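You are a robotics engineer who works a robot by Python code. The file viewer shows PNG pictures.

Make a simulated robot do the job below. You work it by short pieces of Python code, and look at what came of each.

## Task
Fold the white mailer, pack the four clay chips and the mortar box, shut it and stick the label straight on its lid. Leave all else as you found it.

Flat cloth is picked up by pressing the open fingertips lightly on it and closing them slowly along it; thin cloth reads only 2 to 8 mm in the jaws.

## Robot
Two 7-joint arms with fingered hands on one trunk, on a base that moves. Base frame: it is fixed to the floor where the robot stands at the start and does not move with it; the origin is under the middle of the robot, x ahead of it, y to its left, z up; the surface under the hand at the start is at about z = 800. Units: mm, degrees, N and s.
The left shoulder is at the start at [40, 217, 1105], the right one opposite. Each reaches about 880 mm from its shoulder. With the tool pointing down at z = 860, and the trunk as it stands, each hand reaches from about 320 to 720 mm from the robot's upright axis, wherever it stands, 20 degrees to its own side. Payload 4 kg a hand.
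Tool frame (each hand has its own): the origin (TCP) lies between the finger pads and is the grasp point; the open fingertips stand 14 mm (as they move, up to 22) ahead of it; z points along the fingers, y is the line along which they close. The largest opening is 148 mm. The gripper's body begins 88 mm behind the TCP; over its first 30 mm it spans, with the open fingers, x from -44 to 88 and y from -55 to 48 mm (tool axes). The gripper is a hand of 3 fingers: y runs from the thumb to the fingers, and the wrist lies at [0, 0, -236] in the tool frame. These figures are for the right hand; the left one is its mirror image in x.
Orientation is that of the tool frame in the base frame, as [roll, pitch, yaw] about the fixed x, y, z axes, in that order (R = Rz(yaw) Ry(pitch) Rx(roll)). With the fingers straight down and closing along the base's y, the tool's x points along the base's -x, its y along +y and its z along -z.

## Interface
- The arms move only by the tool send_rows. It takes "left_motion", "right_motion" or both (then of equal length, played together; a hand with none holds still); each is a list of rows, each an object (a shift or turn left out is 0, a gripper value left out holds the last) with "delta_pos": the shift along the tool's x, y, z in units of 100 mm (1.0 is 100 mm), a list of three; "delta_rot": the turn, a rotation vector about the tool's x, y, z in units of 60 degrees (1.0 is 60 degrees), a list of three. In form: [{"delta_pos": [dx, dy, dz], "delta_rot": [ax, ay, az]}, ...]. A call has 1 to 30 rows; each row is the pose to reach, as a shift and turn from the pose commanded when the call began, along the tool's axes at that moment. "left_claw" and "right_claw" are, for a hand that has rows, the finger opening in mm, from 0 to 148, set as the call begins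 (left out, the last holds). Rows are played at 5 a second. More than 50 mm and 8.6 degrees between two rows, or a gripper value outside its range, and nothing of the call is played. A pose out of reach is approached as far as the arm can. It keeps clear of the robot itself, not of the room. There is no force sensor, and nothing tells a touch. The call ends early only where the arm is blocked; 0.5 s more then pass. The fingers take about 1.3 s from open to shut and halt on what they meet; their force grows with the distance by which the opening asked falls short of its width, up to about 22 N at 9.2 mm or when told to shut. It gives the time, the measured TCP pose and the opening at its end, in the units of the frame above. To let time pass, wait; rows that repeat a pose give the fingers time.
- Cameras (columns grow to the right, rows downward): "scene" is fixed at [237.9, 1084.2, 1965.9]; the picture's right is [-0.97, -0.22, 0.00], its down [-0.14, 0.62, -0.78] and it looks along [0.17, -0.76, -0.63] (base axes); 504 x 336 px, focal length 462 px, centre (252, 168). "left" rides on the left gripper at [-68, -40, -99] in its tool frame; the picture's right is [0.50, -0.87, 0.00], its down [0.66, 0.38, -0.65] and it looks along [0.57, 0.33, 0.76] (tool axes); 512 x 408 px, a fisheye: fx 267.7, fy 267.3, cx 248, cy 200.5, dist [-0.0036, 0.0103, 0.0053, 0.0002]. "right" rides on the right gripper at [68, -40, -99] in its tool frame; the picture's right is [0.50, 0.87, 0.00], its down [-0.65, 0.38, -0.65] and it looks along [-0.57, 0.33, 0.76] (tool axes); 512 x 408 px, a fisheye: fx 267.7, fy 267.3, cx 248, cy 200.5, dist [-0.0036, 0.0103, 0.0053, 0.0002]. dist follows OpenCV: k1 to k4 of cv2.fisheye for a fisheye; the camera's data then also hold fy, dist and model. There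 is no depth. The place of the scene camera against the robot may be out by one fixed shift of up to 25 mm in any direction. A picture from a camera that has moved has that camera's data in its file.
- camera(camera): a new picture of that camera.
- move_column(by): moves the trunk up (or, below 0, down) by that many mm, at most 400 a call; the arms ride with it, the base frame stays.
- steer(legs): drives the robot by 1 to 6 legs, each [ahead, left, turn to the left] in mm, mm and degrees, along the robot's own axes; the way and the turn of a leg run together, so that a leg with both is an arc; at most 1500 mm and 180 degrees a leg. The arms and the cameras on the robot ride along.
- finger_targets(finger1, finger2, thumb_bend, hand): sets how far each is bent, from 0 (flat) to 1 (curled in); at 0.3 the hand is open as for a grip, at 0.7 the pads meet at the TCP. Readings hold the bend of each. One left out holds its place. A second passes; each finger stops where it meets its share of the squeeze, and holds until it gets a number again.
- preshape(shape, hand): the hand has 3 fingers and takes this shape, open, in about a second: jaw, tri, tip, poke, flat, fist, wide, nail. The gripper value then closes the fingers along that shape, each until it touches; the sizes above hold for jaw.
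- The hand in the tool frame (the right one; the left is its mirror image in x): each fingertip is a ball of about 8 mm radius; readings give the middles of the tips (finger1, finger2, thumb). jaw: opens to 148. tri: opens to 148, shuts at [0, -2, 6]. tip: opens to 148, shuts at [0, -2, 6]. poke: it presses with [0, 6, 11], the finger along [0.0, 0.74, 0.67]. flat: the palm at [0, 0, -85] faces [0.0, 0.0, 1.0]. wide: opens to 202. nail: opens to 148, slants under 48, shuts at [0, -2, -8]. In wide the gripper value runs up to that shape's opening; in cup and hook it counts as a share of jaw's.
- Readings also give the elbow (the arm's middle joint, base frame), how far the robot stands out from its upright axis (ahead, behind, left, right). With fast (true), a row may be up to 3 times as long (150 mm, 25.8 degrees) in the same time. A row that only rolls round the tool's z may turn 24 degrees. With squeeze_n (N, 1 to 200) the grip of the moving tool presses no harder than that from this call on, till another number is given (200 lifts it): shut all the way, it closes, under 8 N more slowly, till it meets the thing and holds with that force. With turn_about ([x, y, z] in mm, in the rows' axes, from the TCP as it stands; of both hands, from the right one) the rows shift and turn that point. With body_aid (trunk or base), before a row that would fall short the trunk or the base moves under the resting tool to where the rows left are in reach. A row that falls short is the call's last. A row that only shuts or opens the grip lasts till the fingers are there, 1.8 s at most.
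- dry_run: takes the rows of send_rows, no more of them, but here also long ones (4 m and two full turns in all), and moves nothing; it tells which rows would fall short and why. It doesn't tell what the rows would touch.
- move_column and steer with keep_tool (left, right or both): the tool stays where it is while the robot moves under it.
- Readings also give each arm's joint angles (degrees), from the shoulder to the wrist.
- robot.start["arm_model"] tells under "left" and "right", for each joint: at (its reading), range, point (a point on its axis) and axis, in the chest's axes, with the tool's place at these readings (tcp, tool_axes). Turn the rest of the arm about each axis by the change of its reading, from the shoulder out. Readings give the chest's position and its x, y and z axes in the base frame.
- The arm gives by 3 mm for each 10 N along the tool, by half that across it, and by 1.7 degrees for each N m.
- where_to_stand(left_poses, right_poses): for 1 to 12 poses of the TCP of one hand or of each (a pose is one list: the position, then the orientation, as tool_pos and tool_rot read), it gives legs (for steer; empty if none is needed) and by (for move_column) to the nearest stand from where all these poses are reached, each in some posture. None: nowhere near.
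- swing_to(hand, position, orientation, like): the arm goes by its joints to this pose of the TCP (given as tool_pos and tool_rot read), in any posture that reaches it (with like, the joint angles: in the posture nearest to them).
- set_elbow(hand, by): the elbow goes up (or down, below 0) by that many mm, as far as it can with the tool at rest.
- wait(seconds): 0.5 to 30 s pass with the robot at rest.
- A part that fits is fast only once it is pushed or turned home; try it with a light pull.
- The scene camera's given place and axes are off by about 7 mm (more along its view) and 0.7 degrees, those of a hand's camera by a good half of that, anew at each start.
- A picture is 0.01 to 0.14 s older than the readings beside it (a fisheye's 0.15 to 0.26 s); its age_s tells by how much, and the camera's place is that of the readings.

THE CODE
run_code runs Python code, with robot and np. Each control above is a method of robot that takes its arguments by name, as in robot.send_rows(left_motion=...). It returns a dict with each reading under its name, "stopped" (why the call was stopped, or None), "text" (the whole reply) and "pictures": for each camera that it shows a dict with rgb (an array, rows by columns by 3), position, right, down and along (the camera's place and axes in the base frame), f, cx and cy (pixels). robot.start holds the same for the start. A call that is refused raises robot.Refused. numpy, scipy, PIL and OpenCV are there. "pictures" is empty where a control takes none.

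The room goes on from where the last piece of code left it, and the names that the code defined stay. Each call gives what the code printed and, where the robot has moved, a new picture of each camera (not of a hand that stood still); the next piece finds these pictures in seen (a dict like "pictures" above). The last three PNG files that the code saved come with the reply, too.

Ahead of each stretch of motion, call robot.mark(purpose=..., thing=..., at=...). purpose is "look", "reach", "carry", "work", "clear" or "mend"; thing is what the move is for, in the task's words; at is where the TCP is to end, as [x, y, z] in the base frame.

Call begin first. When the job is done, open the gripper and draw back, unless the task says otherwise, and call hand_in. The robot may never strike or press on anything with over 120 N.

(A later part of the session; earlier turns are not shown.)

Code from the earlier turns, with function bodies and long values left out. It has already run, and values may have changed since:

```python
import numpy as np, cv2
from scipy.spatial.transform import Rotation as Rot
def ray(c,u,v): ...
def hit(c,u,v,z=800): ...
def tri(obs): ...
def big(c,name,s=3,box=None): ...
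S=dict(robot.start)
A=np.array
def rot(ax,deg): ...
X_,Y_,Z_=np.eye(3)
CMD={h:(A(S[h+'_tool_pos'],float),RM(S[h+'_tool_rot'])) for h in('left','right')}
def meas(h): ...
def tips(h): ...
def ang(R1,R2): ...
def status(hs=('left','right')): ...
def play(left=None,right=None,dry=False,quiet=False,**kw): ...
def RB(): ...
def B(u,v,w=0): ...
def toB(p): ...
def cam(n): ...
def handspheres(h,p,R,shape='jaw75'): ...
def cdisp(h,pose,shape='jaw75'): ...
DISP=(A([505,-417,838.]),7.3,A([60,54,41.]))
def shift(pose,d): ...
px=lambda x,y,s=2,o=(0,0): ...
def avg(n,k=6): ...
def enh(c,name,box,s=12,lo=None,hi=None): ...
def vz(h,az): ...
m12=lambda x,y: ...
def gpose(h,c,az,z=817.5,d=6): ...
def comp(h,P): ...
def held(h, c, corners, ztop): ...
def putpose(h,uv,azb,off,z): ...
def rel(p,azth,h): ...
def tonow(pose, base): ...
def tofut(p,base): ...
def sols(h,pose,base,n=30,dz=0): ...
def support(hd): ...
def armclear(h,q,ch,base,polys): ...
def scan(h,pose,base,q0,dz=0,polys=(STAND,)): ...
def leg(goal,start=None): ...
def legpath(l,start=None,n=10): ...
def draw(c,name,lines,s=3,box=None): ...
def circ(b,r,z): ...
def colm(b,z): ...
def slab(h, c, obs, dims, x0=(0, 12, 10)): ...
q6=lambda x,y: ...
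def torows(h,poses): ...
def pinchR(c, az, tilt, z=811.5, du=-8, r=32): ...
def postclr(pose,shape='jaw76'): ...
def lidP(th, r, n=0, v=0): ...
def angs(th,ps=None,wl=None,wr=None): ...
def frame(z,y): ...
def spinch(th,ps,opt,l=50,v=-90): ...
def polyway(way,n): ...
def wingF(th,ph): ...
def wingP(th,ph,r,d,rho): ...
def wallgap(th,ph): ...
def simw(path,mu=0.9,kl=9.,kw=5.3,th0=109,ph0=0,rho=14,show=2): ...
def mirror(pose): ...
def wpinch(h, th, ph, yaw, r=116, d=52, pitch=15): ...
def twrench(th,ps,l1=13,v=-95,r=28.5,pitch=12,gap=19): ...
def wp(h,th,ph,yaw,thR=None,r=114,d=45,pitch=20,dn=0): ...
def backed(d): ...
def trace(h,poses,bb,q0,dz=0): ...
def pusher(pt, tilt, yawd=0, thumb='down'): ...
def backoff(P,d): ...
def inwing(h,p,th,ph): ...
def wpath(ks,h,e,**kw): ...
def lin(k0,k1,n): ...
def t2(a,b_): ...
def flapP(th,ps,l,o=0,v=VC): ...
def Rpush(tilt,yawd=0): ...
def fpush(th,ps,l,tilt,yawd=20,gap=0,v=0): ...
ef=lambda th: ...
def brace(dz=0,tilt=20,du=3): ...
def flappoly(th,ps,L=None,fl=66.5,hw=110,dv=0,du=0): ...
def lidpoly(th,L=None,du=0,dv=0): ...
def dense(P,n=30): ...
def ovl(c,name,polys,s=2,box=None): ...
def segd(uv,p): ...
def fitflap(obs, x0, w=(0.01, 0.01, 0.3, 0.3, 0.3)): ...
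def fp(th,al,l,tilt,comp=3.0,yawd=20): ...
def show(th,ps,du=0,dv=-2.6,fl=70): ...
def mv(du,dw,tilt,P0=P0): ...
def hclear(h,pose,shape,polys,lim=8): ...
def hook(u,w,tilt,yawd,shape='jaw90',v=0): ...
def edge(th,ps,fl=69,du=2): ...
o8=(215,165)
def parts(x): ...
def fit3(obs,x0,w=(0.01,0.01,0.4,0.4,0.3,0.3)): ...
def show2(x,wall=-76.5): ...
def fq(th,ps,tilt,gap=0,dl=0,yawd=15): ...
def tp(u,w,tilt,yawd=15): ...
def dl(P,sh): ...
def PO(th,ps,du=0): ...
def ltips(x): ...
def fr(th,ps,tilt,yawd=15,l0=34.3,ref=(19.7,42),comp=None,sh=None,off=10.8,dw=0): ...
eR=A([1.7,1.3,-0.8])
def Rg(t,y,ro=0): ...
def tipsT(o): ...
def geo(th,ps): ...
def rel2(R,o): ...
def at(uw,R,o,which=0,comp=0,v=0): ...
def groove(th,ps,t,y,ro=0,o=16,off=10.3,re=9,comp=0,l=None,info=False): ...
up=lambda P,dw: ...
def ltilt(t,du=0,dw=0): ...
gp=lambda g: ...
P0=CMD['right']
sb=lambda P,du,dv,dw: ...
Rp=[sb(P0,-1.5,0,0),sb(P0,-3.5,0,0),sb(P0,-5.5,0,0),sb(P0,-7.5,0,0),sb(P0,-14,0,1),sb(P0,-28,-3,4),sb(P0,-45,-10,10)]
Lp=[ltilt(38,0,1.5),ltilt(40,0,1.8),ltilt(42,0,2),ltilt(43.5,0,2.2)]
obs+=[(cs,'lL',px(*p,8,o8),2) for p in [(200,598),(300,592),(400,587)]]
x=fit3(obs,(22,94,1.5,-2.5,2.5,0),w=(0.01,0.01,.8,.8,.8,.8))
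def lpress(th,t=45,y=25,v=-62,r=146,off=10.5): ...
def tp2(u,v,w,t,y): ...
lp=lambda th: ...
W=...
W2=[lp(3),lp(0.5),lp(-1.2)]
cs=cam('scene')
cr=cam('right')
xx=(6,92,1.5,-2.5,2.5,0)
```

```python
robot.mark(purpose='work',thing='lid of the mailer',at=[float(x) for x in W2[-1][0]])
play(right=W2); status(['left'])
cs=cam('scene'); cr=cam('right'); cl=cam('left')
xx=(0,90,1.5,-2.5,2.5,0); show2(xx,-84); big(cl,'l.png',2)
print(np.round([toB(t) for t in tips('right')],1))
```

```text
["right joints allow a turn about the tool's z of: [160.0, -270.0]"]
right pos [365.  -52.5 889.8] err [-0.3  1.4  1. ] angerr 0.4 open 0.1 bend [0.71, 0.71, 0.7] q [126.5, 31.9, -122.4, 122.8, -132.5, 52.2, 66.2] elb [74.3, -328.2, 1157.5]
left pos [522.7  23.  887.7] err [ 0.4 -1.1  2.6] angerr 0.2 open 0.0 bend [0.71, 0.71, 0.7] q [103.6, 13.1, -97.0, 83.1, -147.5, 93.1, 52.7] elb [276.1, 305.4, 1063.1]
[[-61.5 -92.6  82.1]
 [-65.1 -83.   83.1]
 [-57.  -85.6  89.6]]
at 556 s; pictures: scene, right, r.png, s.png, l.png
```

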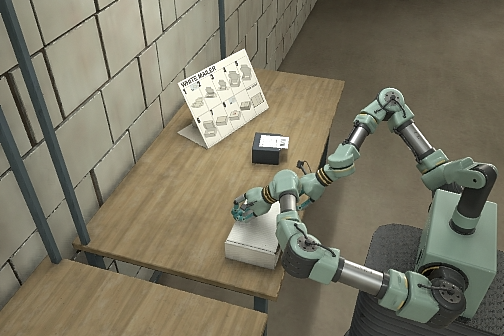

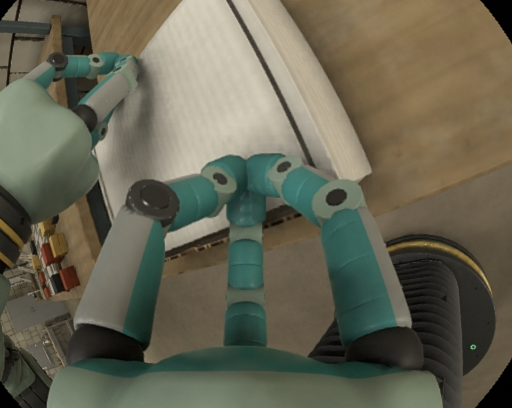

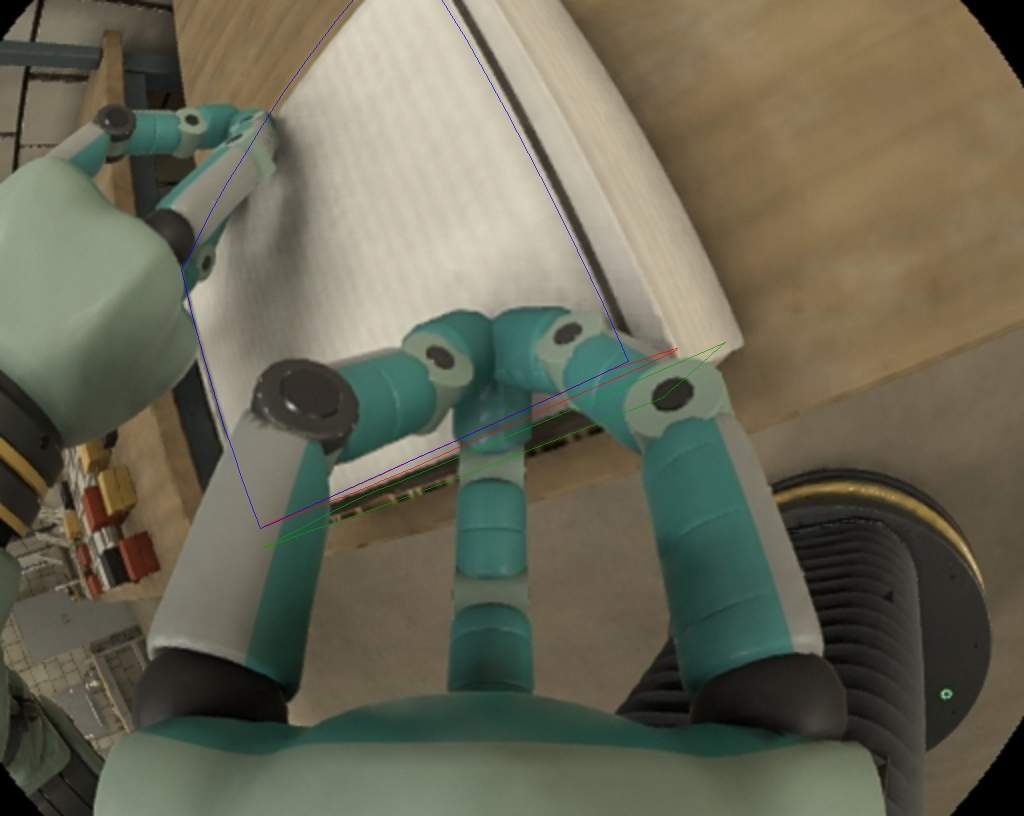

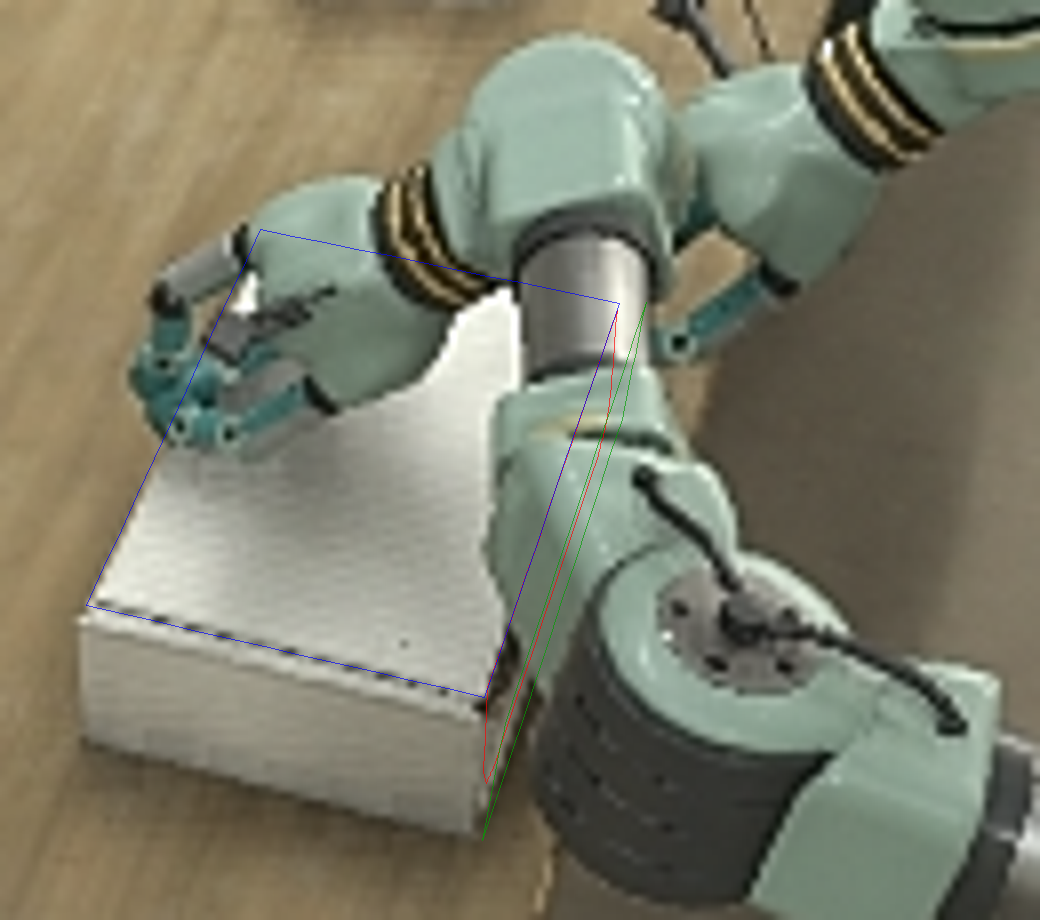

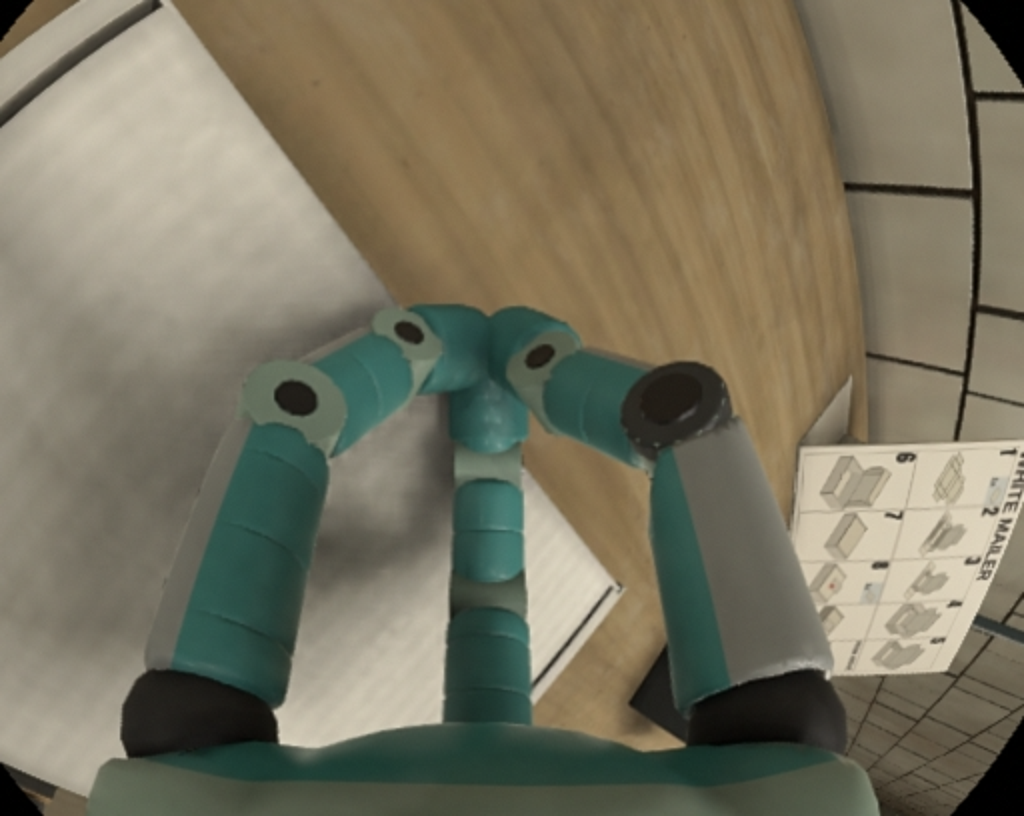

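```python
print(np.round(toB(cr['position']),1))
for p in [(335,521),(400,498),(455,478),(535,450),(595,431)]: print('F top',np.round(toB(hit(cr,*px(*p),873)),1))
for p in [(335,502),(400,478),(450,459),(535,422),(570,408)]: print('crease',np.round(toB(hit(cr,*px(*p),873)),1))
for p in [(455,5),(540,160),(610,315)]: print('lid R',np.round(toB(hit(cr,*px(*p),873)),1))
for p in [(500,3),(600,185),(675,350)]: print('strip outer',np.round(toB(hit(cr,*px(*p),873)),1))
for p in [(560,3),(650,150),(743,343)]: print('bottom R',np.round(toB(hit(cr,*px(*p),800)),1))
for p in [(290,105),(330,48),(360,8)]: print('hinge',np.round(toB(hit(cr,*px(*p),874)),1))
big(cr,'a.png',6,(250,130,400,270))
```

```text
[ -79.3 -170.3  187.8]
F top [-83.3  31.2  73. ]
F top [-83.6 -18.1  73. ]
F top [-83.8 -48.4  73. ]
F top [-84.4 -81.7  73. ]
F top [ -85.4 -101.4   73. ]
crease [-75.9  25.1  73. ]
crease [-77.1 -22.6  73. ]
crease [-77.7 -49.6  73. ]
crease [-77.4 -85.3  73. ]
crease [-77.7 -97.2  73. ]
lid R [  44.7 -119.9   73. ]
lid R [ -17.8 -119.2   73. ]
lid R [ -61.4 -117.8   73. ]
strip outer [  32.1 -132.2   73. ]
strip outer [ -32.7 -130.2   73. ]
strip outer [ -75.2 -129.2   73. ]
bottom R [  79.  -131.1    0. ]
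bottom R [  -2.2 -129.2    0. ]
bottom R [ -80.2 -127.9    0. ]
hinge [ 78.9 -35.9  74. ]
hinge [ 79.9 -67.8  74. ]
hinge [ 80.8 -88.2  74. ]
at 556 s; pictures: a.png
```

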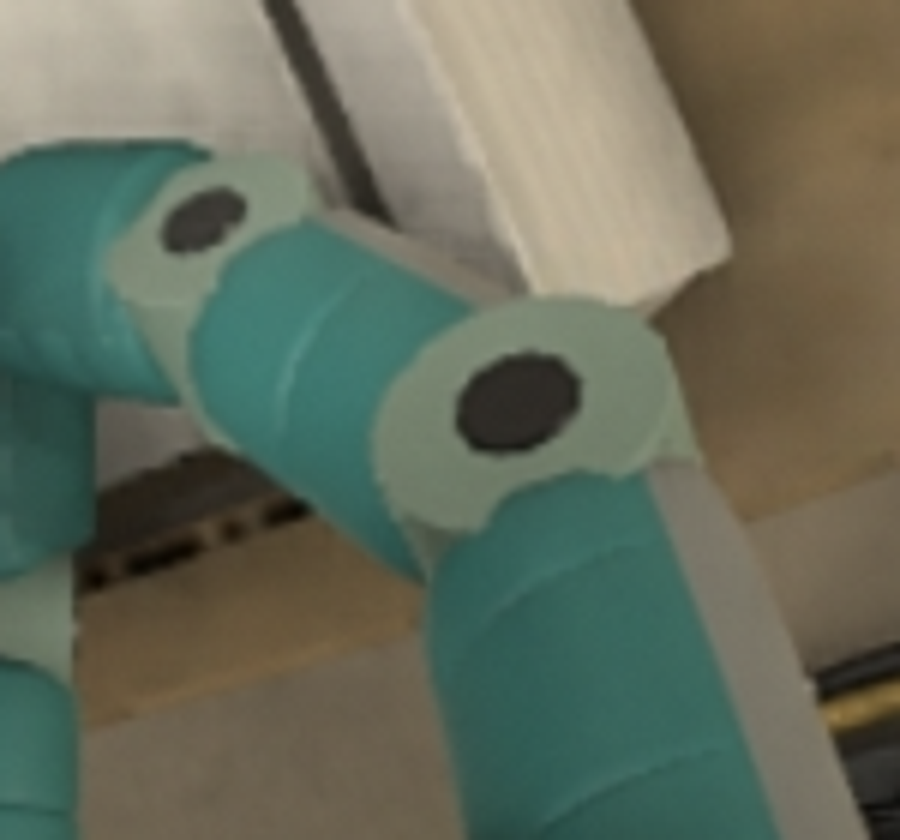

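```python
print(DISP); print(robot.start['arm_model']['right']['range'])
ca=avg('scene',8) if True else cs
enh(ca,'a.png',(243,124,299,170),18)
```

```text
(array([ 505., -417.,  838.]), 7.3, array([60., 54., 41.]))
[[-66.0, 170.0], [-23.0, 147.0], [-147.0, 147.0], [2.0, 144.0], [-164.0, 164.0], [-164.0, 164.0], [-172.0, 172.0]]
at 556 s; pictures: a.png
```

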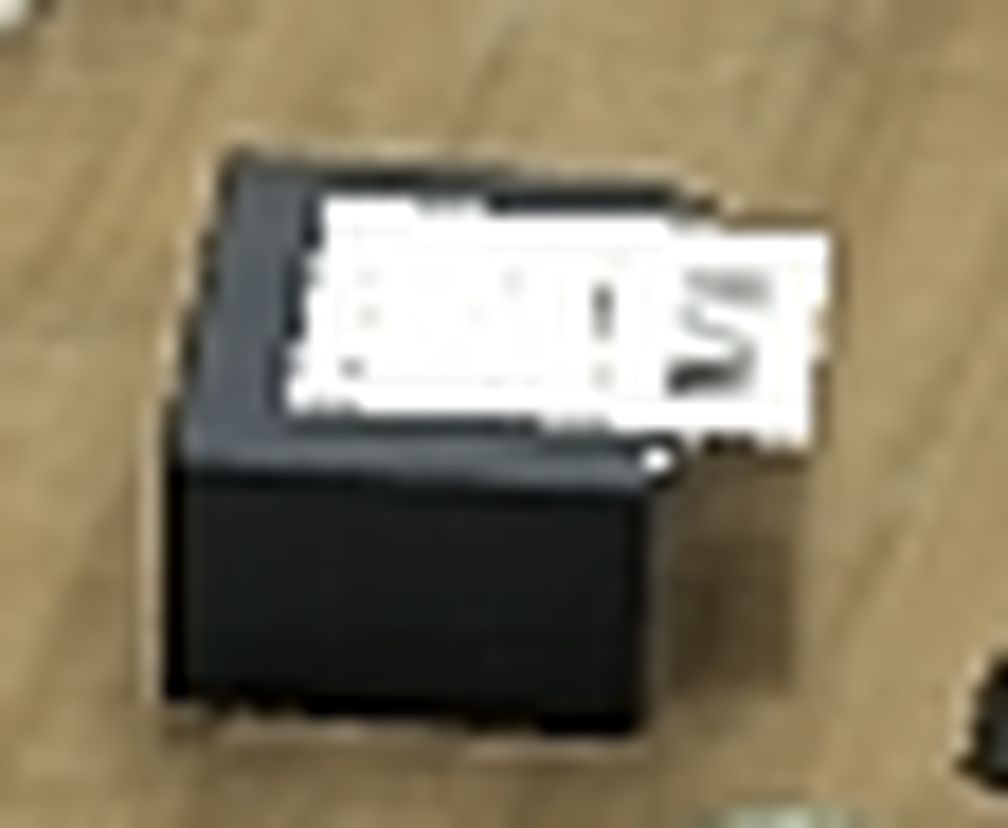

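```python
o18=(243,124)
LC=[(325,195),(830,232),(808,445),(287,408)]
for z in (872,878,884):
    Q=A([hit(ca,*px(*p,18,o18),z) for p in LC]); print(z,np.round(Q[:,:2],0).tolist(),np.round([np.linalg.norm(Q[i]-Q[(i+1)%4]) for i in range(4)],1),np.round(np.degrees(np.arctan2(*(Q[0]-Q[1]+Q[3]-Q[2])[[1,0]])),1))
b0=hit(ca,*px(640,735,18,o18),799.5); b1=hit(ca,*px(165,700,18,o18),799.5); print(b0,b1)
d=ray(ca,*px(648,492,18,o18)); o=A(ca['position']); print('top',o+d*(b0[1]-o[1])/d[1])
d=ray(ca,*px(168,465,18,o18)); print('top',o+d*(b1[1]-o[1])/d[1])
base=S['robot x, y, heading']; print(base,S['chest position'])
def Rl(t,az): return rot(Z_,az)@rot(Y_,-t)@vz('right',0)
for t in (90,75):
    print('tilt',t,'grasp'); sols('right',(A([432,-428,880.]),Rl(t,7)),base,14)
    print('place'); sols('right',(B(-45,-2,98),Rl(t,-4.3)),base,14)
```

```text
872 [[543.0, -460.0], [428.0, -470.0], [420.0, -389.0], [535.0, -377.0]] [116.1  82.  115.7  83. ] 5.6
878 [[542.0, -451.0], [427.0, -462.0], [419.0, -381.0], [533.0, -369.0]] [115.4  81.6 115.1  82.5] 5.6
884 [[540.0, -443.0], [426.0, -453.0], [418.0, -373.0], [531.0, -361.0]] [114.8  81.1 114.4  82.1] 5.6
[ 451.2 -369.5  799.5] [ 558.4 -358.5  799.5]
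top [ 451.9 -369.5  867.8]
top [ 557.7 -358.5  866. ]
[-160.1, 105.0, -10.5] [-156.6, 105.8, 982.2]
tilt 90 grasp
   [  91.6   68.8 -112.    88.   -78.1  -23.8    1.8] m 35 elbow [ -63.9 -465.9  976.4]
   [ 47.2  65.6 -47.8  88.  117.8  -2.2 137. ] m 35 elbow [ -81.2 -455.6  881.8]
   [  83.6   -3.6  100.7   88.   137.4  128.6 -147.6] m 19 elbow [ 195.8 -183.3  937.3]
   [-61.3 124.9  19.   88.   94.3  51.1 171.4] m 1 elbow [ -12.3 -437.9 1062.8]
   [-60.5 126.4  16.2  88.  -57.1 -53.4  19.9] m 6 elbow [  -6.7 -433.8 1068.6]
   [  32.6   28.9   17.2   88.  -127.7   59.8  -54.4] m 36 elbow [  -2.  -328.4  733.2]
   [ 73.6  69.9 -86.7  88.  -85.6 -14.3  -2.3] m 56 elbow [ -74.2 -466.2  941.6]
   [  49.6   66.5  -51.9   88.     2.4    1.  -107.9] m 56 elbow [ -81.1 -457.6  889. ]
place
   [  80.    13.   -97.2  123.4   36.6 -133.4  -38.2] m 21 elbow [ 180.5 -228.1  916.5]
   [  52.     9.2  -67.4  123.4    8.7 -113.3  -83.5] m 21 elbow [ 123.9 -195.5  767.8]
   [ 60.5  11.9 -76.5 123.4 114.2 120.7  27.9] m 21 elbow [ 145.6 -215.5  810.5]
tilt 75 grasp
   [  80.7   -4.7   85.1   89.1  129.7  127.  -134. ] m 18 elbow [ 195.5 -176.9  926.8]
   [  59.6   67.4  -54.8   89.1 -108.4   24.8   -5.5] m 55 elbow [ -72.1 -461.6  915.8]
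   [  64.7    0.    62.5   89.1   59.1 -123.6  155.8] m 16 elbow [ 165.4 -198.5  839.9]
   [  41.7   56.6  -21.2   89.1 -119.7   44.5  -19.9] m 44 elbow [ -55.6 -435.4  845.3]
   [  79.    -4.5   82.7   89.1   42.2 -127.2  138.5] m 19 elbow [ 193.7 -177.6  917.1]
   [ 107.3   67.8 -122.7   89.1  134.8    2.1  141.5] m 24 elbow [ -62.9 -464.2 1015.8]
place
   [ 70.2  11.1 -74.2 124.  129.4 135.5  22.2] m 20 elbow [ 171.7 -215.1  868. ]
   [  65.7    9.6  -69.4  123.9   47.1 -135.1  -62.8] m 20 elbow [ 164.8 -205.1  842.8]
   [  95.5   12.2 -100.9  123.9   62.3 -127.1  -29.8] m 20 elbow [ 187.  -224.2 1012.8]
   [ 57.1   5.6 -60.2 124.  121.2 132.7   5.7] m 20 elbow [ 147.9 -178.   796.9]
at 556 s; pictures: none, as the robot has not moved
```

```python
def Pl(p,t,az): return (A(p,float),Rl(t,az))
cur=CMD['right']
def way(keys,step=42,astep=7.5):
    out=[]
    for a,b in zip(keys[:-1],keys[1:]):
        n=int(max(1,np.ceil(np.linalg.norm(b[0]-a[0])/step),np.ceil(ang(a[1],b[1])/astep)))
        rv=Rot.from_matrix(a[1].T@b[1]).as_rotvec()
        out+=[(a[0]+(b[0]-a[0])*i/n,a[1]@Rot.from_rotvec(rv*i/n).as_matrix()) for i in range(1,n+1)]
    return out
for tg,yg in ((80,6),(72,16),(72,26)):
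    pre=Pl([360,-438,885],tg,yg); gr=Pl([432,-432,870],tg,yg)
    k1=[cur,shift(cur,[-3,-4,18]),Pl([350,-130,925],52,15),Pl([345,-300,915],66,yg+4),pre]
    k2=[pre,gr,Pl([420,-432,900],tg,yg),Pl([400,-250,960],tg-5,yg),Pl(B(-50,-2,130),tg-12,yg-10),Pl(B(-50,-2,92),tg-15,yg-10)]
    ws=way(k1)+way(k2,140,25)
    r=robot.dry_run(right_motion=torows('right',ws)); print(tg,yg,len(ws),r['text'].split('\n')[0][:300])
```

```text
80 6 20 right hand would fall short: row 17, 18, 19, 20 (row 17: joint 5 at its end (1 is at the shoulder); short by 80.0 mm and 3.0 degrees; another posture of the arm reaches the last pose; with body_aid the robot looks for a place from which the rows are in reach)
72 16 20 right hand would fall short: row 19 (row 19: the arm would meet the other arm; short by 11.0 mm and 0.0 degrees; another posture of the arm reaches the last pose; with body_aid the robot looks for a place from which the rows are in reach)
72 26 20 right hand would fall short: row 19 (row 19: the arm would meet the other arm; short by 6.0 mm and 0.0 degrees; another posture of the arm reaches the last pose; with body_aid the robot looks for a place from which the rows are in reach)
at 556 s; pictures: scene
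```

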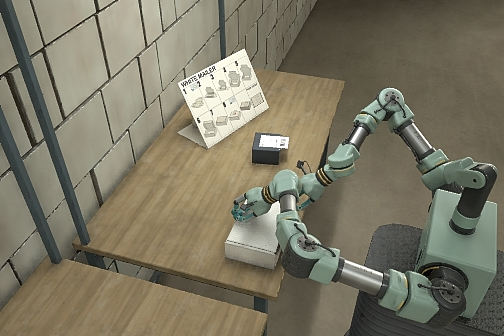

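```python
pre=Pl([368,-440,884],72,12)
k1=[cur,shift(cur,[-3,-4,16]),Pl([352,-120,925],52,16),Pl([350,-300,915],64,14),pre]
Rp=way(k1,46)
Lc=CMD['left']; Lh=(B(62,22,150),Rpush(24))
Lp=way([Lc,(Lc[0]+A([0,0,16]),Rpush(41)),Lh],25,5)
print(len(Rp),len(Lp),min(cdisp('right',P,'jaw36') for P in Rp))
play(left=Lp,right=Rp,dry=True)
robot.mark(purpose='reach',thing='label',at=[float(x) for x in pre[0]])
play(left=Lp,right=Rp,right_claw=34)
cs=avg('scene',3); cr=avg('right',3); cl=cam('left')
big(cr,'r.png',2); big(cl,'l.png',2); big(cs,'s.png',6,(215,120,345,280))
```

```text
11 5 (62, 'thtip')
every row is in reach
left fingertips at the last pose, as now bent (base frame): [[501.0, 53.0, 944.0], [500.0, 42.0, 943.0], [508.0, 46.0, 946.0]]
right fingertips at the last pose, as now bent (base frame): [[374.0, -443.0, 878.0], [372.0, -432.0, 878.0], [375.0, -436.0, 886.0]]
["left joints allow a turn about the tool's z of: [200.0, -160.0]", "right joints allow a turn about the tool's z of: [260.0, -140.0]"]
left pos [501.4  46.3 950.9] err [ 2.1 -1.6  0.9] angerr 0.3 open 0.0 bend [0.71, 0.71, 0.7] q [111.5, 10.5, -94.1, 64.2, -124.6, 105.0, 26.1] elb [258.7, 292.2, 1114.6]
right pos [ 371.2 -438.4  888.2] err [3.2 1.6 4.2] angerr 0.3 open 33.6 bend [0.61, 0.61, 0.61] q [101.3, 79.7, -106.8, 95.3, -64.5, 16.0, -33.8] elb [-131.3, -476.1, 995.4]
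at 559 s; pictures: scene, right, left, r.png, l.png, s.png
```

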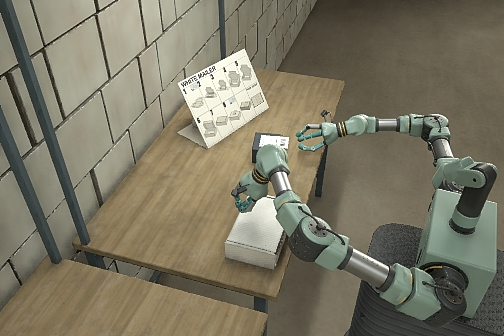

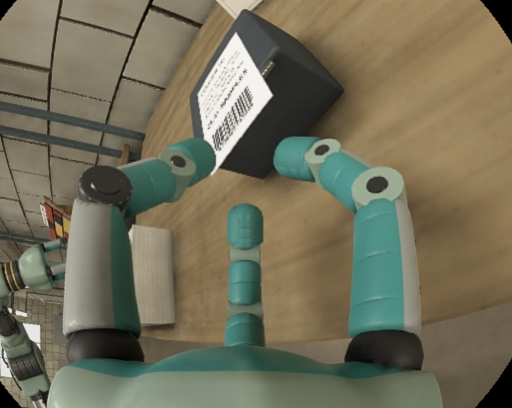

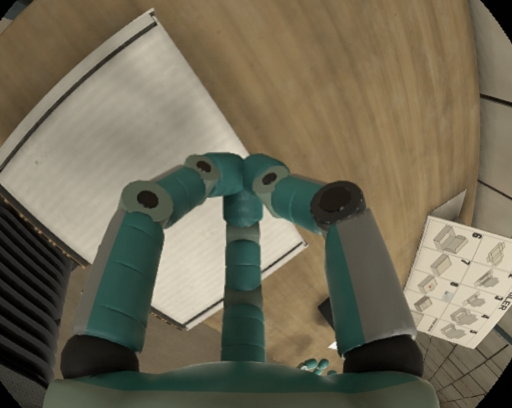

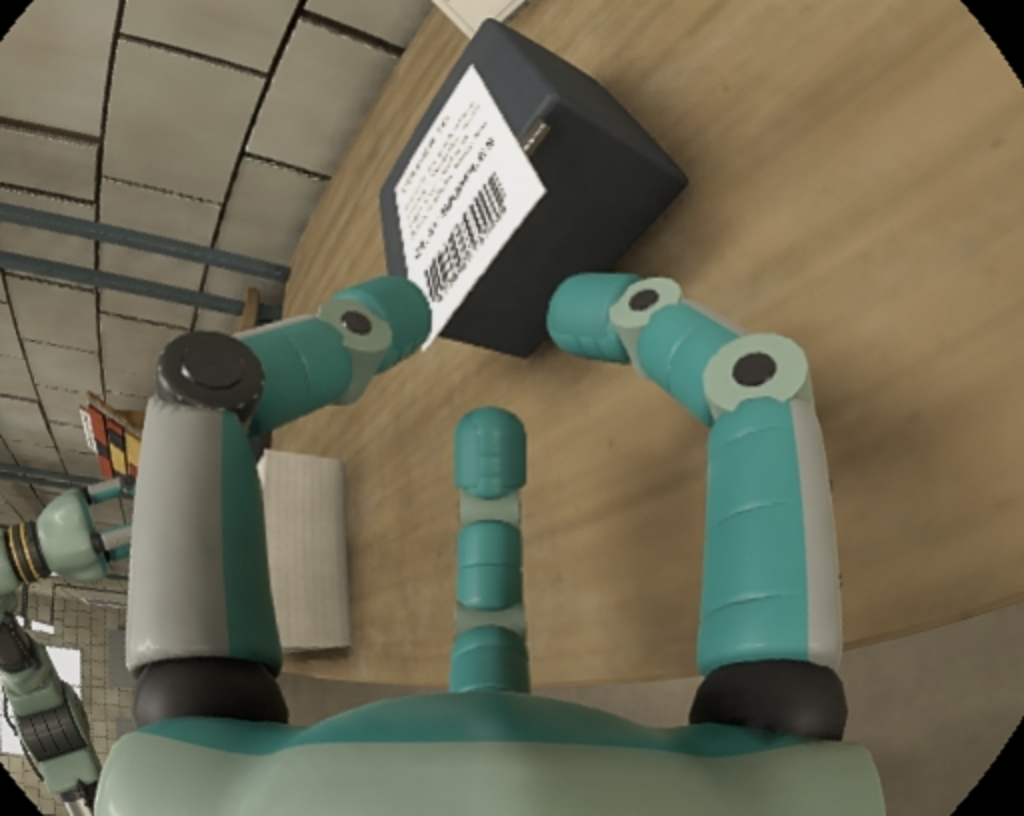

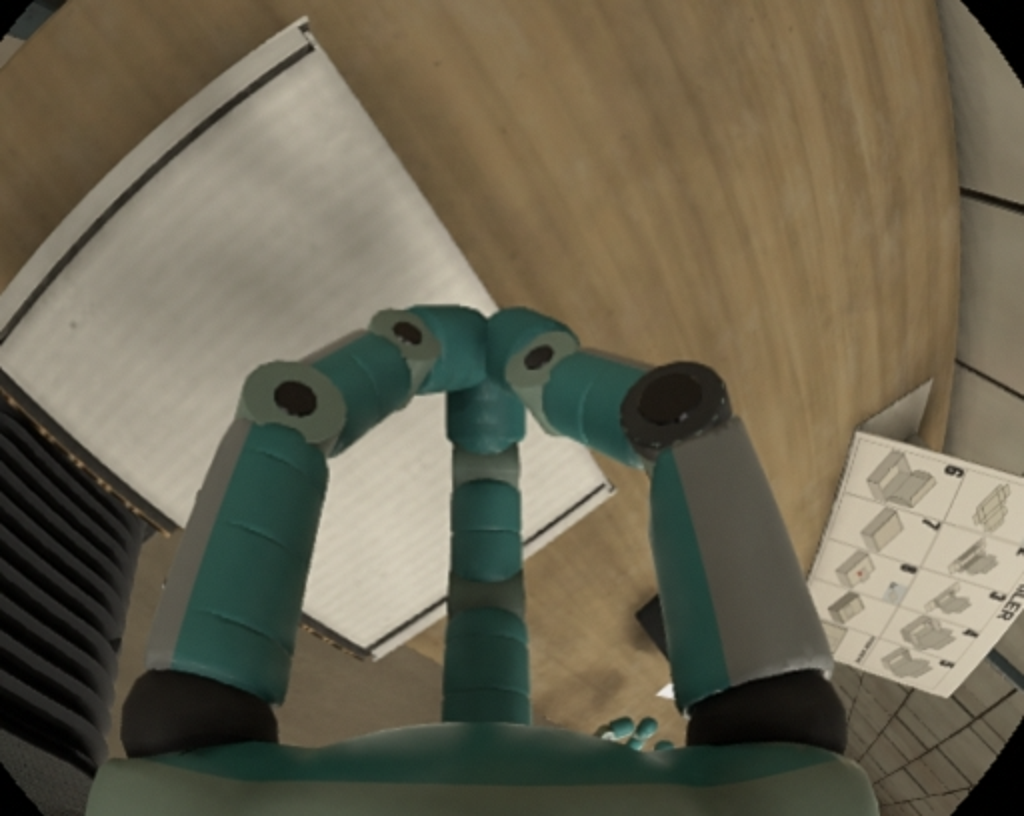

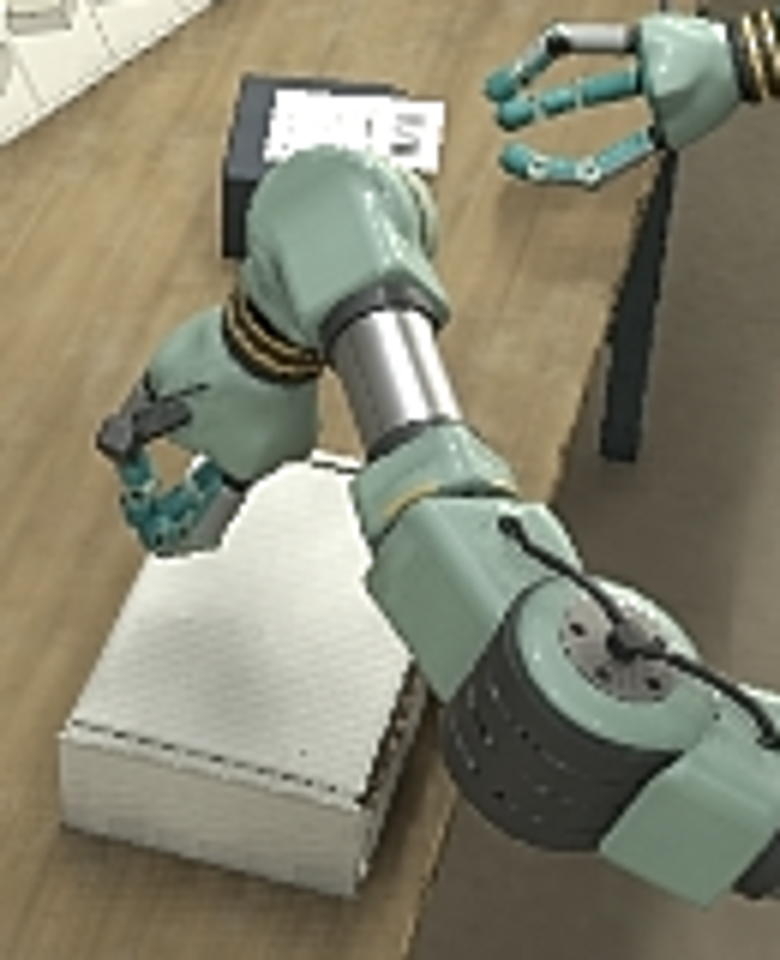

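```python
big(cr,'a.png',6,(180,20,300,185))
RC=[(474,66),(546,192),(424,349),(395,189)]
Q=[]
for a,b in zip(LC,RC):
    X,e=tri([(ca,*px(*a,18,o18)),(cr,*px(*b))]); Q.append(X); print(np.round(X,1),np.round(e,1))
Q=A(Q); print(np.round([np.linalg.norm(Q[i]-Q[(i+1)%4]) for i in range(4)],1))
for z in (868,870,872,874):
    Z=A([hit(cr,*px(*p),z) for p in RC]); print(z,np.round(Z[:,:2],1).tolist(),np.round([np.linalg.norm(Z[i]-Z[(i+1)%4]) for i in range(4)],1))
print('disp bottom',[np.round(hit(cr,*px(*p),799.5),1) for p in [(688,183),(528,357)]],'bar',np.round(hit(cr,*px(547,126),867),1))
print(cr['position'])
# box from the left camera
for n,p in (('BL',(306,17)),('BR',(617,490)),('FR',(376,660)),('lidBL',(314,48)),('lidBR',(606,484)),('lidFR',(368,648)),('lidFL',(2,345))): print(n,np.round(toB(hit(cl,*px(*p),874)),1))
```

```text
[ 541.1 -452.6  874.1] [2.6 2.6]
[ 425.8 -463.9  874.7] [2.1 2.1]
[ 419.5 -387.   873.4] [0.1 0.1]
[ 534.1 -374.3  873.7] [0.3 0.3]
[115.9  77.1 115.2  78.6]
868 [[551.5, -447.8], [432.2, -459.2], [427.3, -378.1], [548.9, -364.4]] [119.9  81.2 122.4  83.4]
870 [[545.9, -449.5], [429.3, -460.7], [424.5, -381.4], [543.3, -368.0]] [117.2  79.4 119.6  81.6]
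872 [[540.3, -451.3], [426.3, -462.1], [421.6, -384.7], [537.8, -371.6]] [114.5  77.6 116.9  79.7]
874 [[534.7, -453.0], [423.4, -463.6], [418.8, -388.0], [532.2, -375.2]] [111.8  75.7 114.1  77.8]
disp bottom [array([ 461.1, -479.1,  799.5]), array([ 450.1, -363.7,  799.5])] bar [ 459.6 -469.1  867. ]
[ 302.7 -524.2  956.7]
BL [ 92.5 124.4  74. ]
BR [  87.7 -130.3   74. ]
FR [ -78.1 -127.3   74. ]
lidBL [ 88.6 113.9  74. ]
lidBR [  84.6 -120.8   74. ]
lidFR [ -73.1 -114.8   74. ]
lidFL [-62.3 115.7  74. ]
at 559 s; pictures: a.png
```

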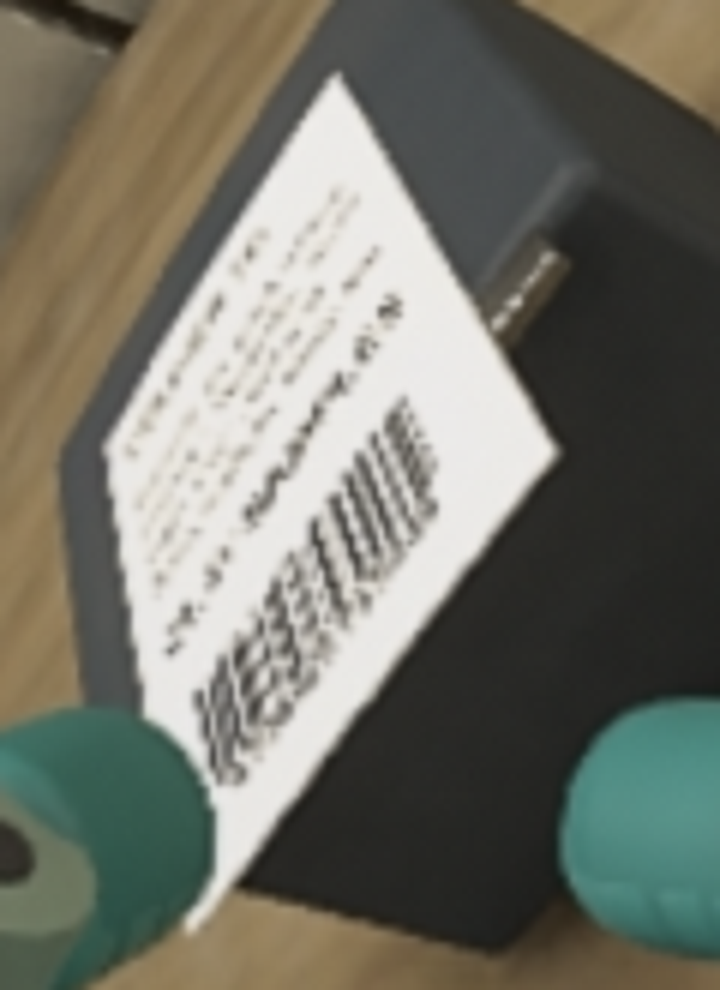

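```python
LE=A([422.4,-425.3,873.3]); LY=5.9; la=A([np.cos(np.radians(LY)),np.sin(np.radians(LY)),0])
eR=meas('right')[0]-CMD['right'][0]
RgL=Rl(73,LY+9); pin=A([0,-2.7,6.])
gpose_=lambda s,dz=0: (LE+la*s+A([0,0,dz])-RgL@pin-eR,RgL)
Rp=[(0.5*(CMD['right'][0]+gpose_(-16,-1.5)[0]),Rl(72.5,13.5)),gpose_(-16,-1.5),gpose_(-1,-1.5),gpose_(11.5,-0.5)]
DISP=(A([509.,-416,835.5]),5.6,A([54.,58,36]))
for P in Rp: print(np.round(P[0],1),cdisp('right',shift(P,eR),'jaw36'))
play(right=Rp,dry=True)
robot.mark(purpose='reach',thing='label',at=[float(x) for x in Rp[-1][0]+eR])
play(right=Rp)
cr=cam('right'); big(cr,'r.png',2)
lb=np.cross(Z_,la)
print(np.round([[(t-LE)@la,(t-LE)@lb,(t-LE)[2]] for t in tips('right')],1))
```

```text
[ 382.5 -435.1  875.4] (56, 'thtip')
[ 397.  -430.2  866.8] (39, 'thtip')
[ 411.9 -428.7  866.8] (26, 'f1tip')
[ 424.3 -427.4  867.8] (14, 'f1tip')
every row is in reach
right fingertips at the last pose, as now bent (base frame): [[432.0, -446.0, 853.0], [421.0, -405.0, 853.0], [437.0, -422.0, 890.0]]
["right joints allow a turn about the tool's z of: [300.0, -130.0]"]
right pos [ 423.4 -425.1  868.1] err [-0.9  2.3  0.3] angerr 0.2 open 33.6 bend [0.61, 0.61, 0.61] q [87.0, 71.2, -93.9, 85.0, -48.0, 17.2, -53.3] elb [-74.6, -469.9, 976.9]
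[[  6.1 -21.4 -19.5]
 [ -0.5  21.8 -19.6]
 [ 13.9   2.3  16.9]]
at 561 s; pictures: scene, right, r.png
```

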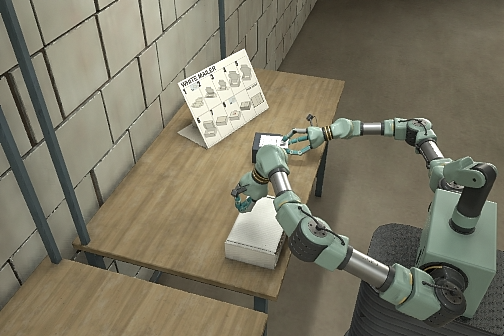

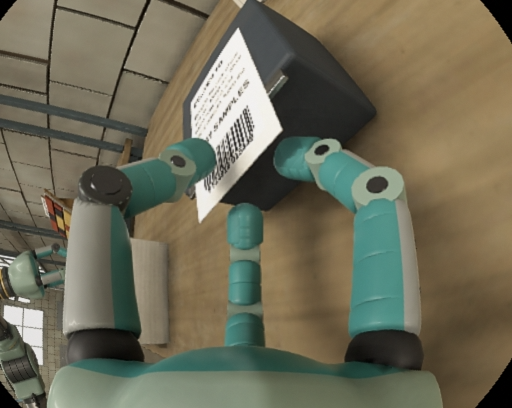

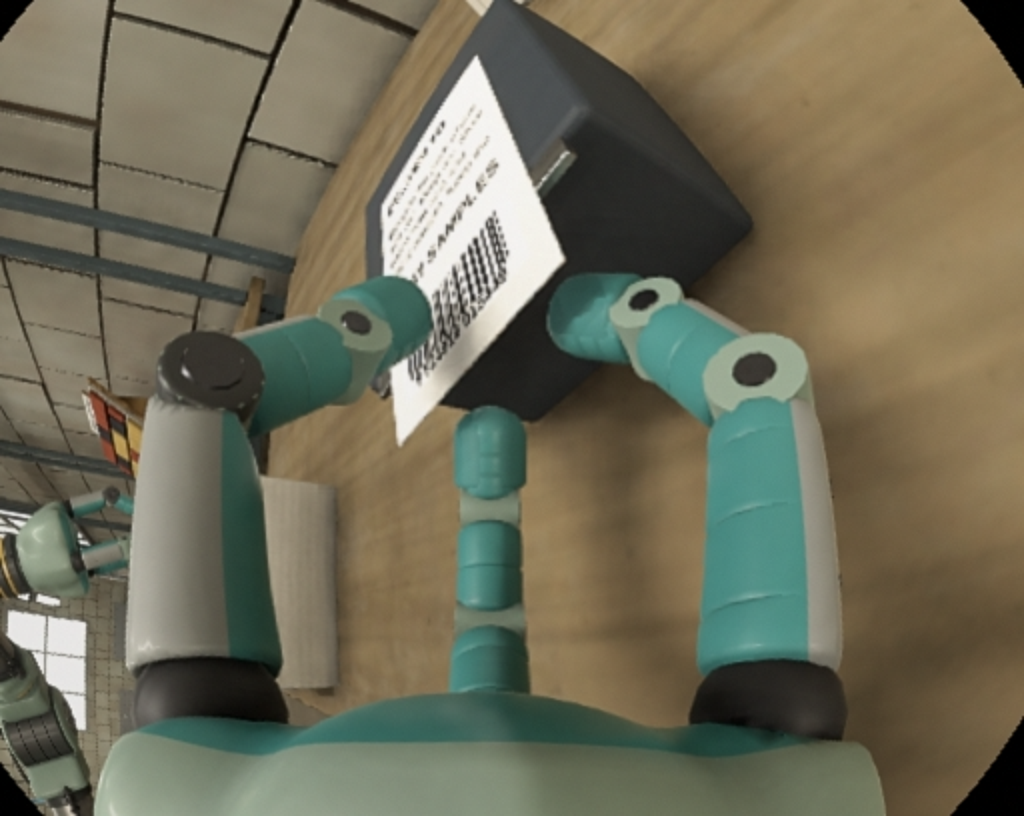

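```python
RC2=[(476,56),(565,261),(400,445),(381,208)]
Q2=[]
for a,b in zip(LC,RC2):
    X,e=tri([(ca,*px(*a,18,o18)),(cr,*px(*b))]); Q2.append(X); print(np.round(X,1),np.round(e,1))
for z in (870,872,874,876):
    Z=A([hit(cr,*px(*p),z) for p in RC2]); print(z,np.round(Z[:,:2],1).tolist(),np.round([np.linalg.norm(Z[i]-Z[(i+1)%4]) for i in range(4)],1))
print('bar',[np.round(hit(cr,*px(*p),z),1) for p in [(577,157),(543,194)] for z in (868,871)])
big(cr,'a.png',6,(170,20,320,230))
```

```text
[ 541.9 -453.4  875.7] [0.6 0.6]
[ 427.4 -465.5  875.7] [0.2 0.2]
[ 421.1 -388.   873.6] [1.8 1.8]
[ 535.2 -375.8  874.3] [1.3 1.3]
870 [[557.4, -447.6], [434.2, -460.6], [427.3, -379.0], [551.4, -364.1]] [123.9  81.9 125.   83.7]
872 [[551.3, -449.7], [431.9, -462.3], [425.2, -383.2], [545.5, -368.8]] [120.1  79.3 121.1  81.1]
874 [[545.3, -451.9], [429.6, -464.0], [423.1, -387.5], [539.6, -373.5]] [116.3  76.8 117.3  78.6]
876 [[539.2, -454.0], [427.3, -465.7], [421.0, -391.7], [533.7, -378.2]] [112.5  74.3 113.4  76. ]
bar [array([ 460.2, -471.2,  868. ]), array([ 455.7, -473.2,  871. ]), array([ 460.1, -457.9,  868. ]), array([ 455.7, -460.5,  871. ])]
at 561 s; pictures: a.png
```

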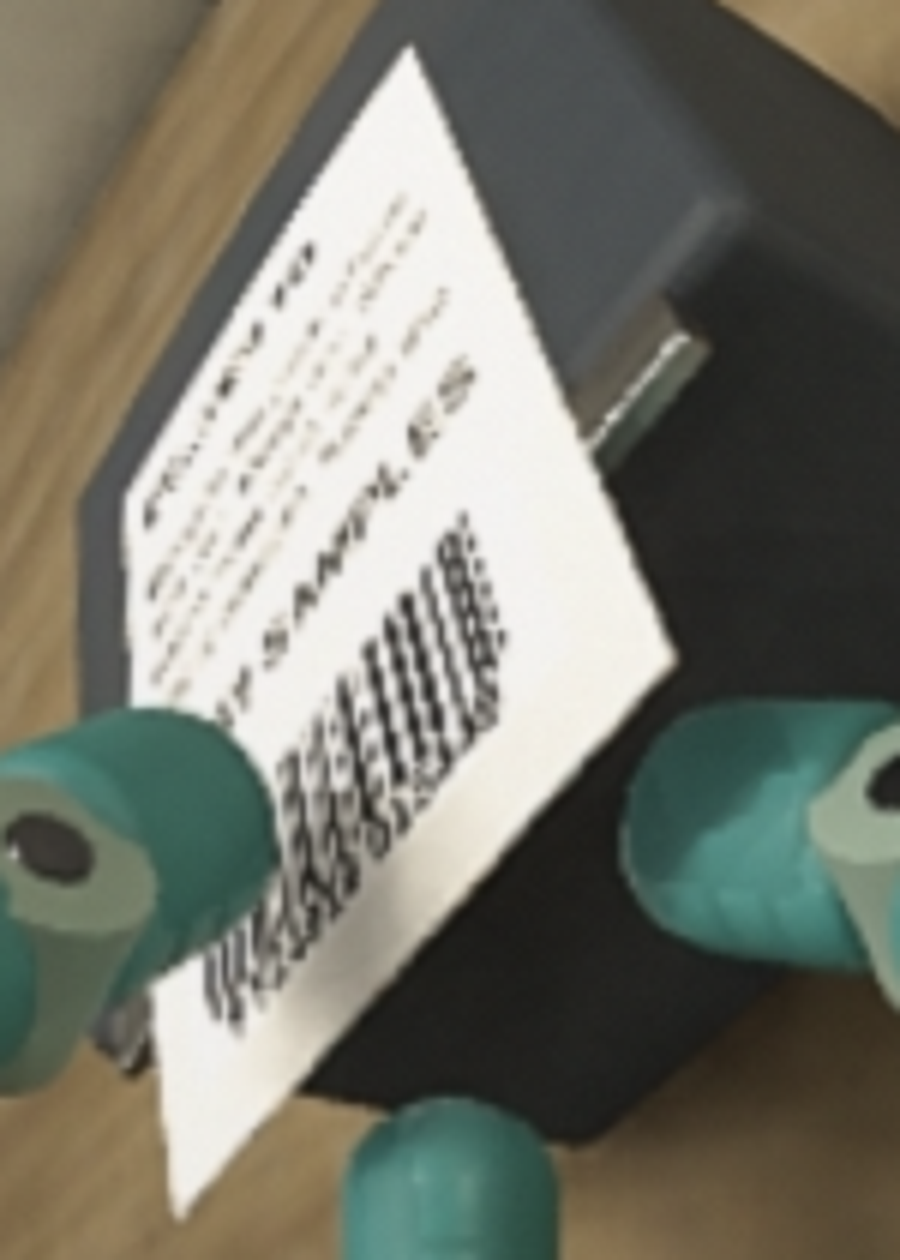

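```python
LE=A([425,-427.2,874.8]); eR=meas('right')[0]-CMD['right'][0]
Pg=gpose_(11.5,0); print(np.round(Pg[0]-CMD['right'][0],1))
robot.mark(purpose='reach',thing='label',at=[float(x) for x in Pg[0]+eR])
play(right=[Pg],quiet=True); print(np.round([[(t-LE)@la,(t-LE)@lb,(t-LE)[2]] for t in tips('right')],1))
play(right=[Pg],right_claw=0,squeeze_n=12)
cr=cam('right'); big(cr,'r.png',2)
print(np.round([[(t-LE)@la,(t-LE)@lb,(t-LE)[2]] for t in tips('right')],1))
```

```text
[ 6.7 -2.6  5.9]
[[ 11.5 -23.  -16.3]
 [  5.   20.2 -16.4]
 [ 19.3   0.7  20.1]]
["right joints allow a turn about the tool's z of: [300.0, -130.0]"]
right pos [ 432.6 -427.   874.5] err [1.5 3.  0.9] angerr 0.2 open 3.4 bend [0.71, 0.71, 0.68] q [87.8, 70.0, -93.8, 83.1, -48.4, 18.3, -53.3] elb [-68.8, -465.3, 976.2]
[[12.5 -5.5 -4.3]
 [ 9.8  6.7 -4.6]
 [15.3  0.8  6.9]]
at 563 s; pictures: scene, right, r.png
```

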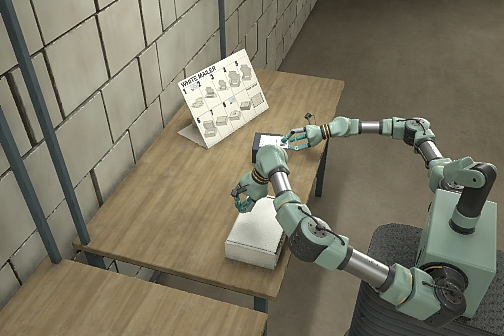

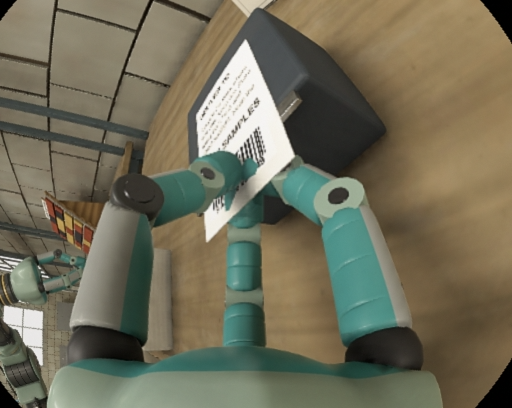

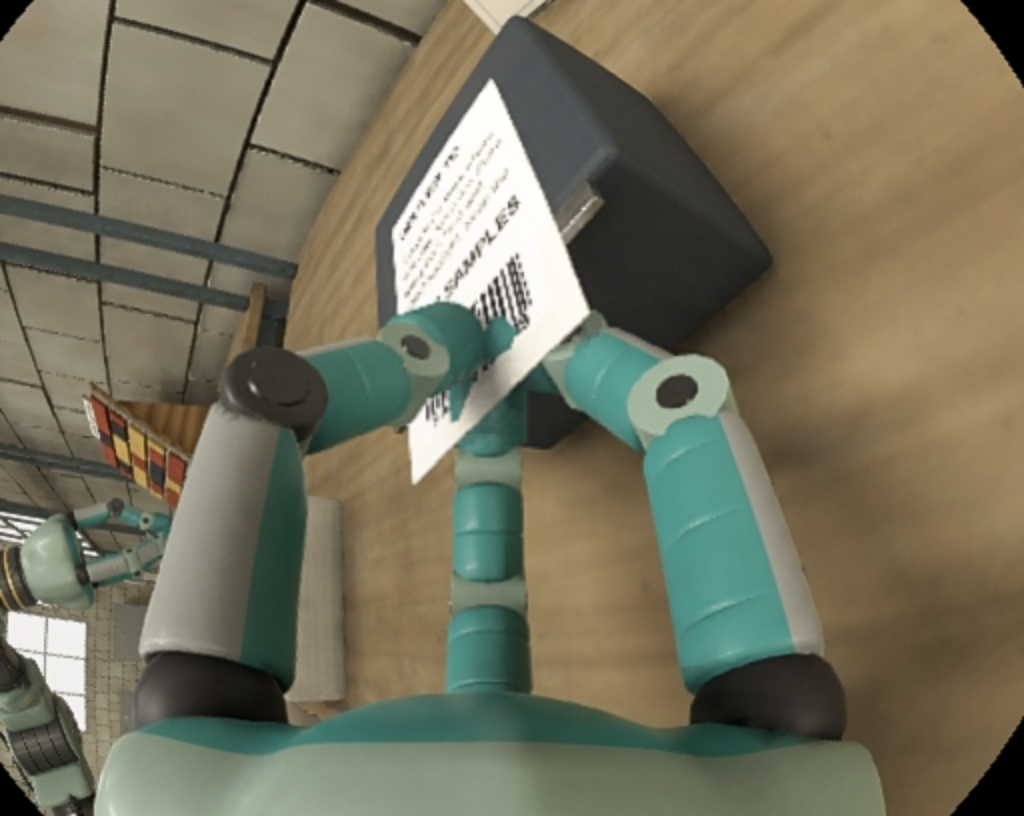

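```python
P0=CMD['right']
Rp=[shift(P0,-la*s+A([0,0,dz])) for s,dz in ((4,1),(11,3.5),(21,8),(34,15))]
robot.mark(purpose='carry',thing='label',at=[float(x) for x in Rp[-1][0]])
play(right=Rp)
cr=cam('right'); cs=cam('scene'); big(cr,'r.png',2); big(cs,'s.png',8,(240,110,345,180))
print(np.round([[(t-LE)@la,(t-LE)@lb,(t-LE)[2]] for t in tips('right')],1))
```

```text
["right joints allow a turn about the tool's z of: [290.0, -130.0]"]
right pos [ 396.5 -429.   886.2] err [-0.7  4.5 -2.4] angerr 0.2 open 3.3 bend [0.71, 0.71, 0.68] q [92.3, 75.7, -97.4, 90.1, -52.9, 18.0, -47.7] elb [-101.7, -475.5, 984.0]
[[-25.2  -3.3   7.5]
 [-26.    6.6   7.2]
 [-20.8   2.5  18.6]]
at 564 s; pictures: scene, right, r.png, s.png
```

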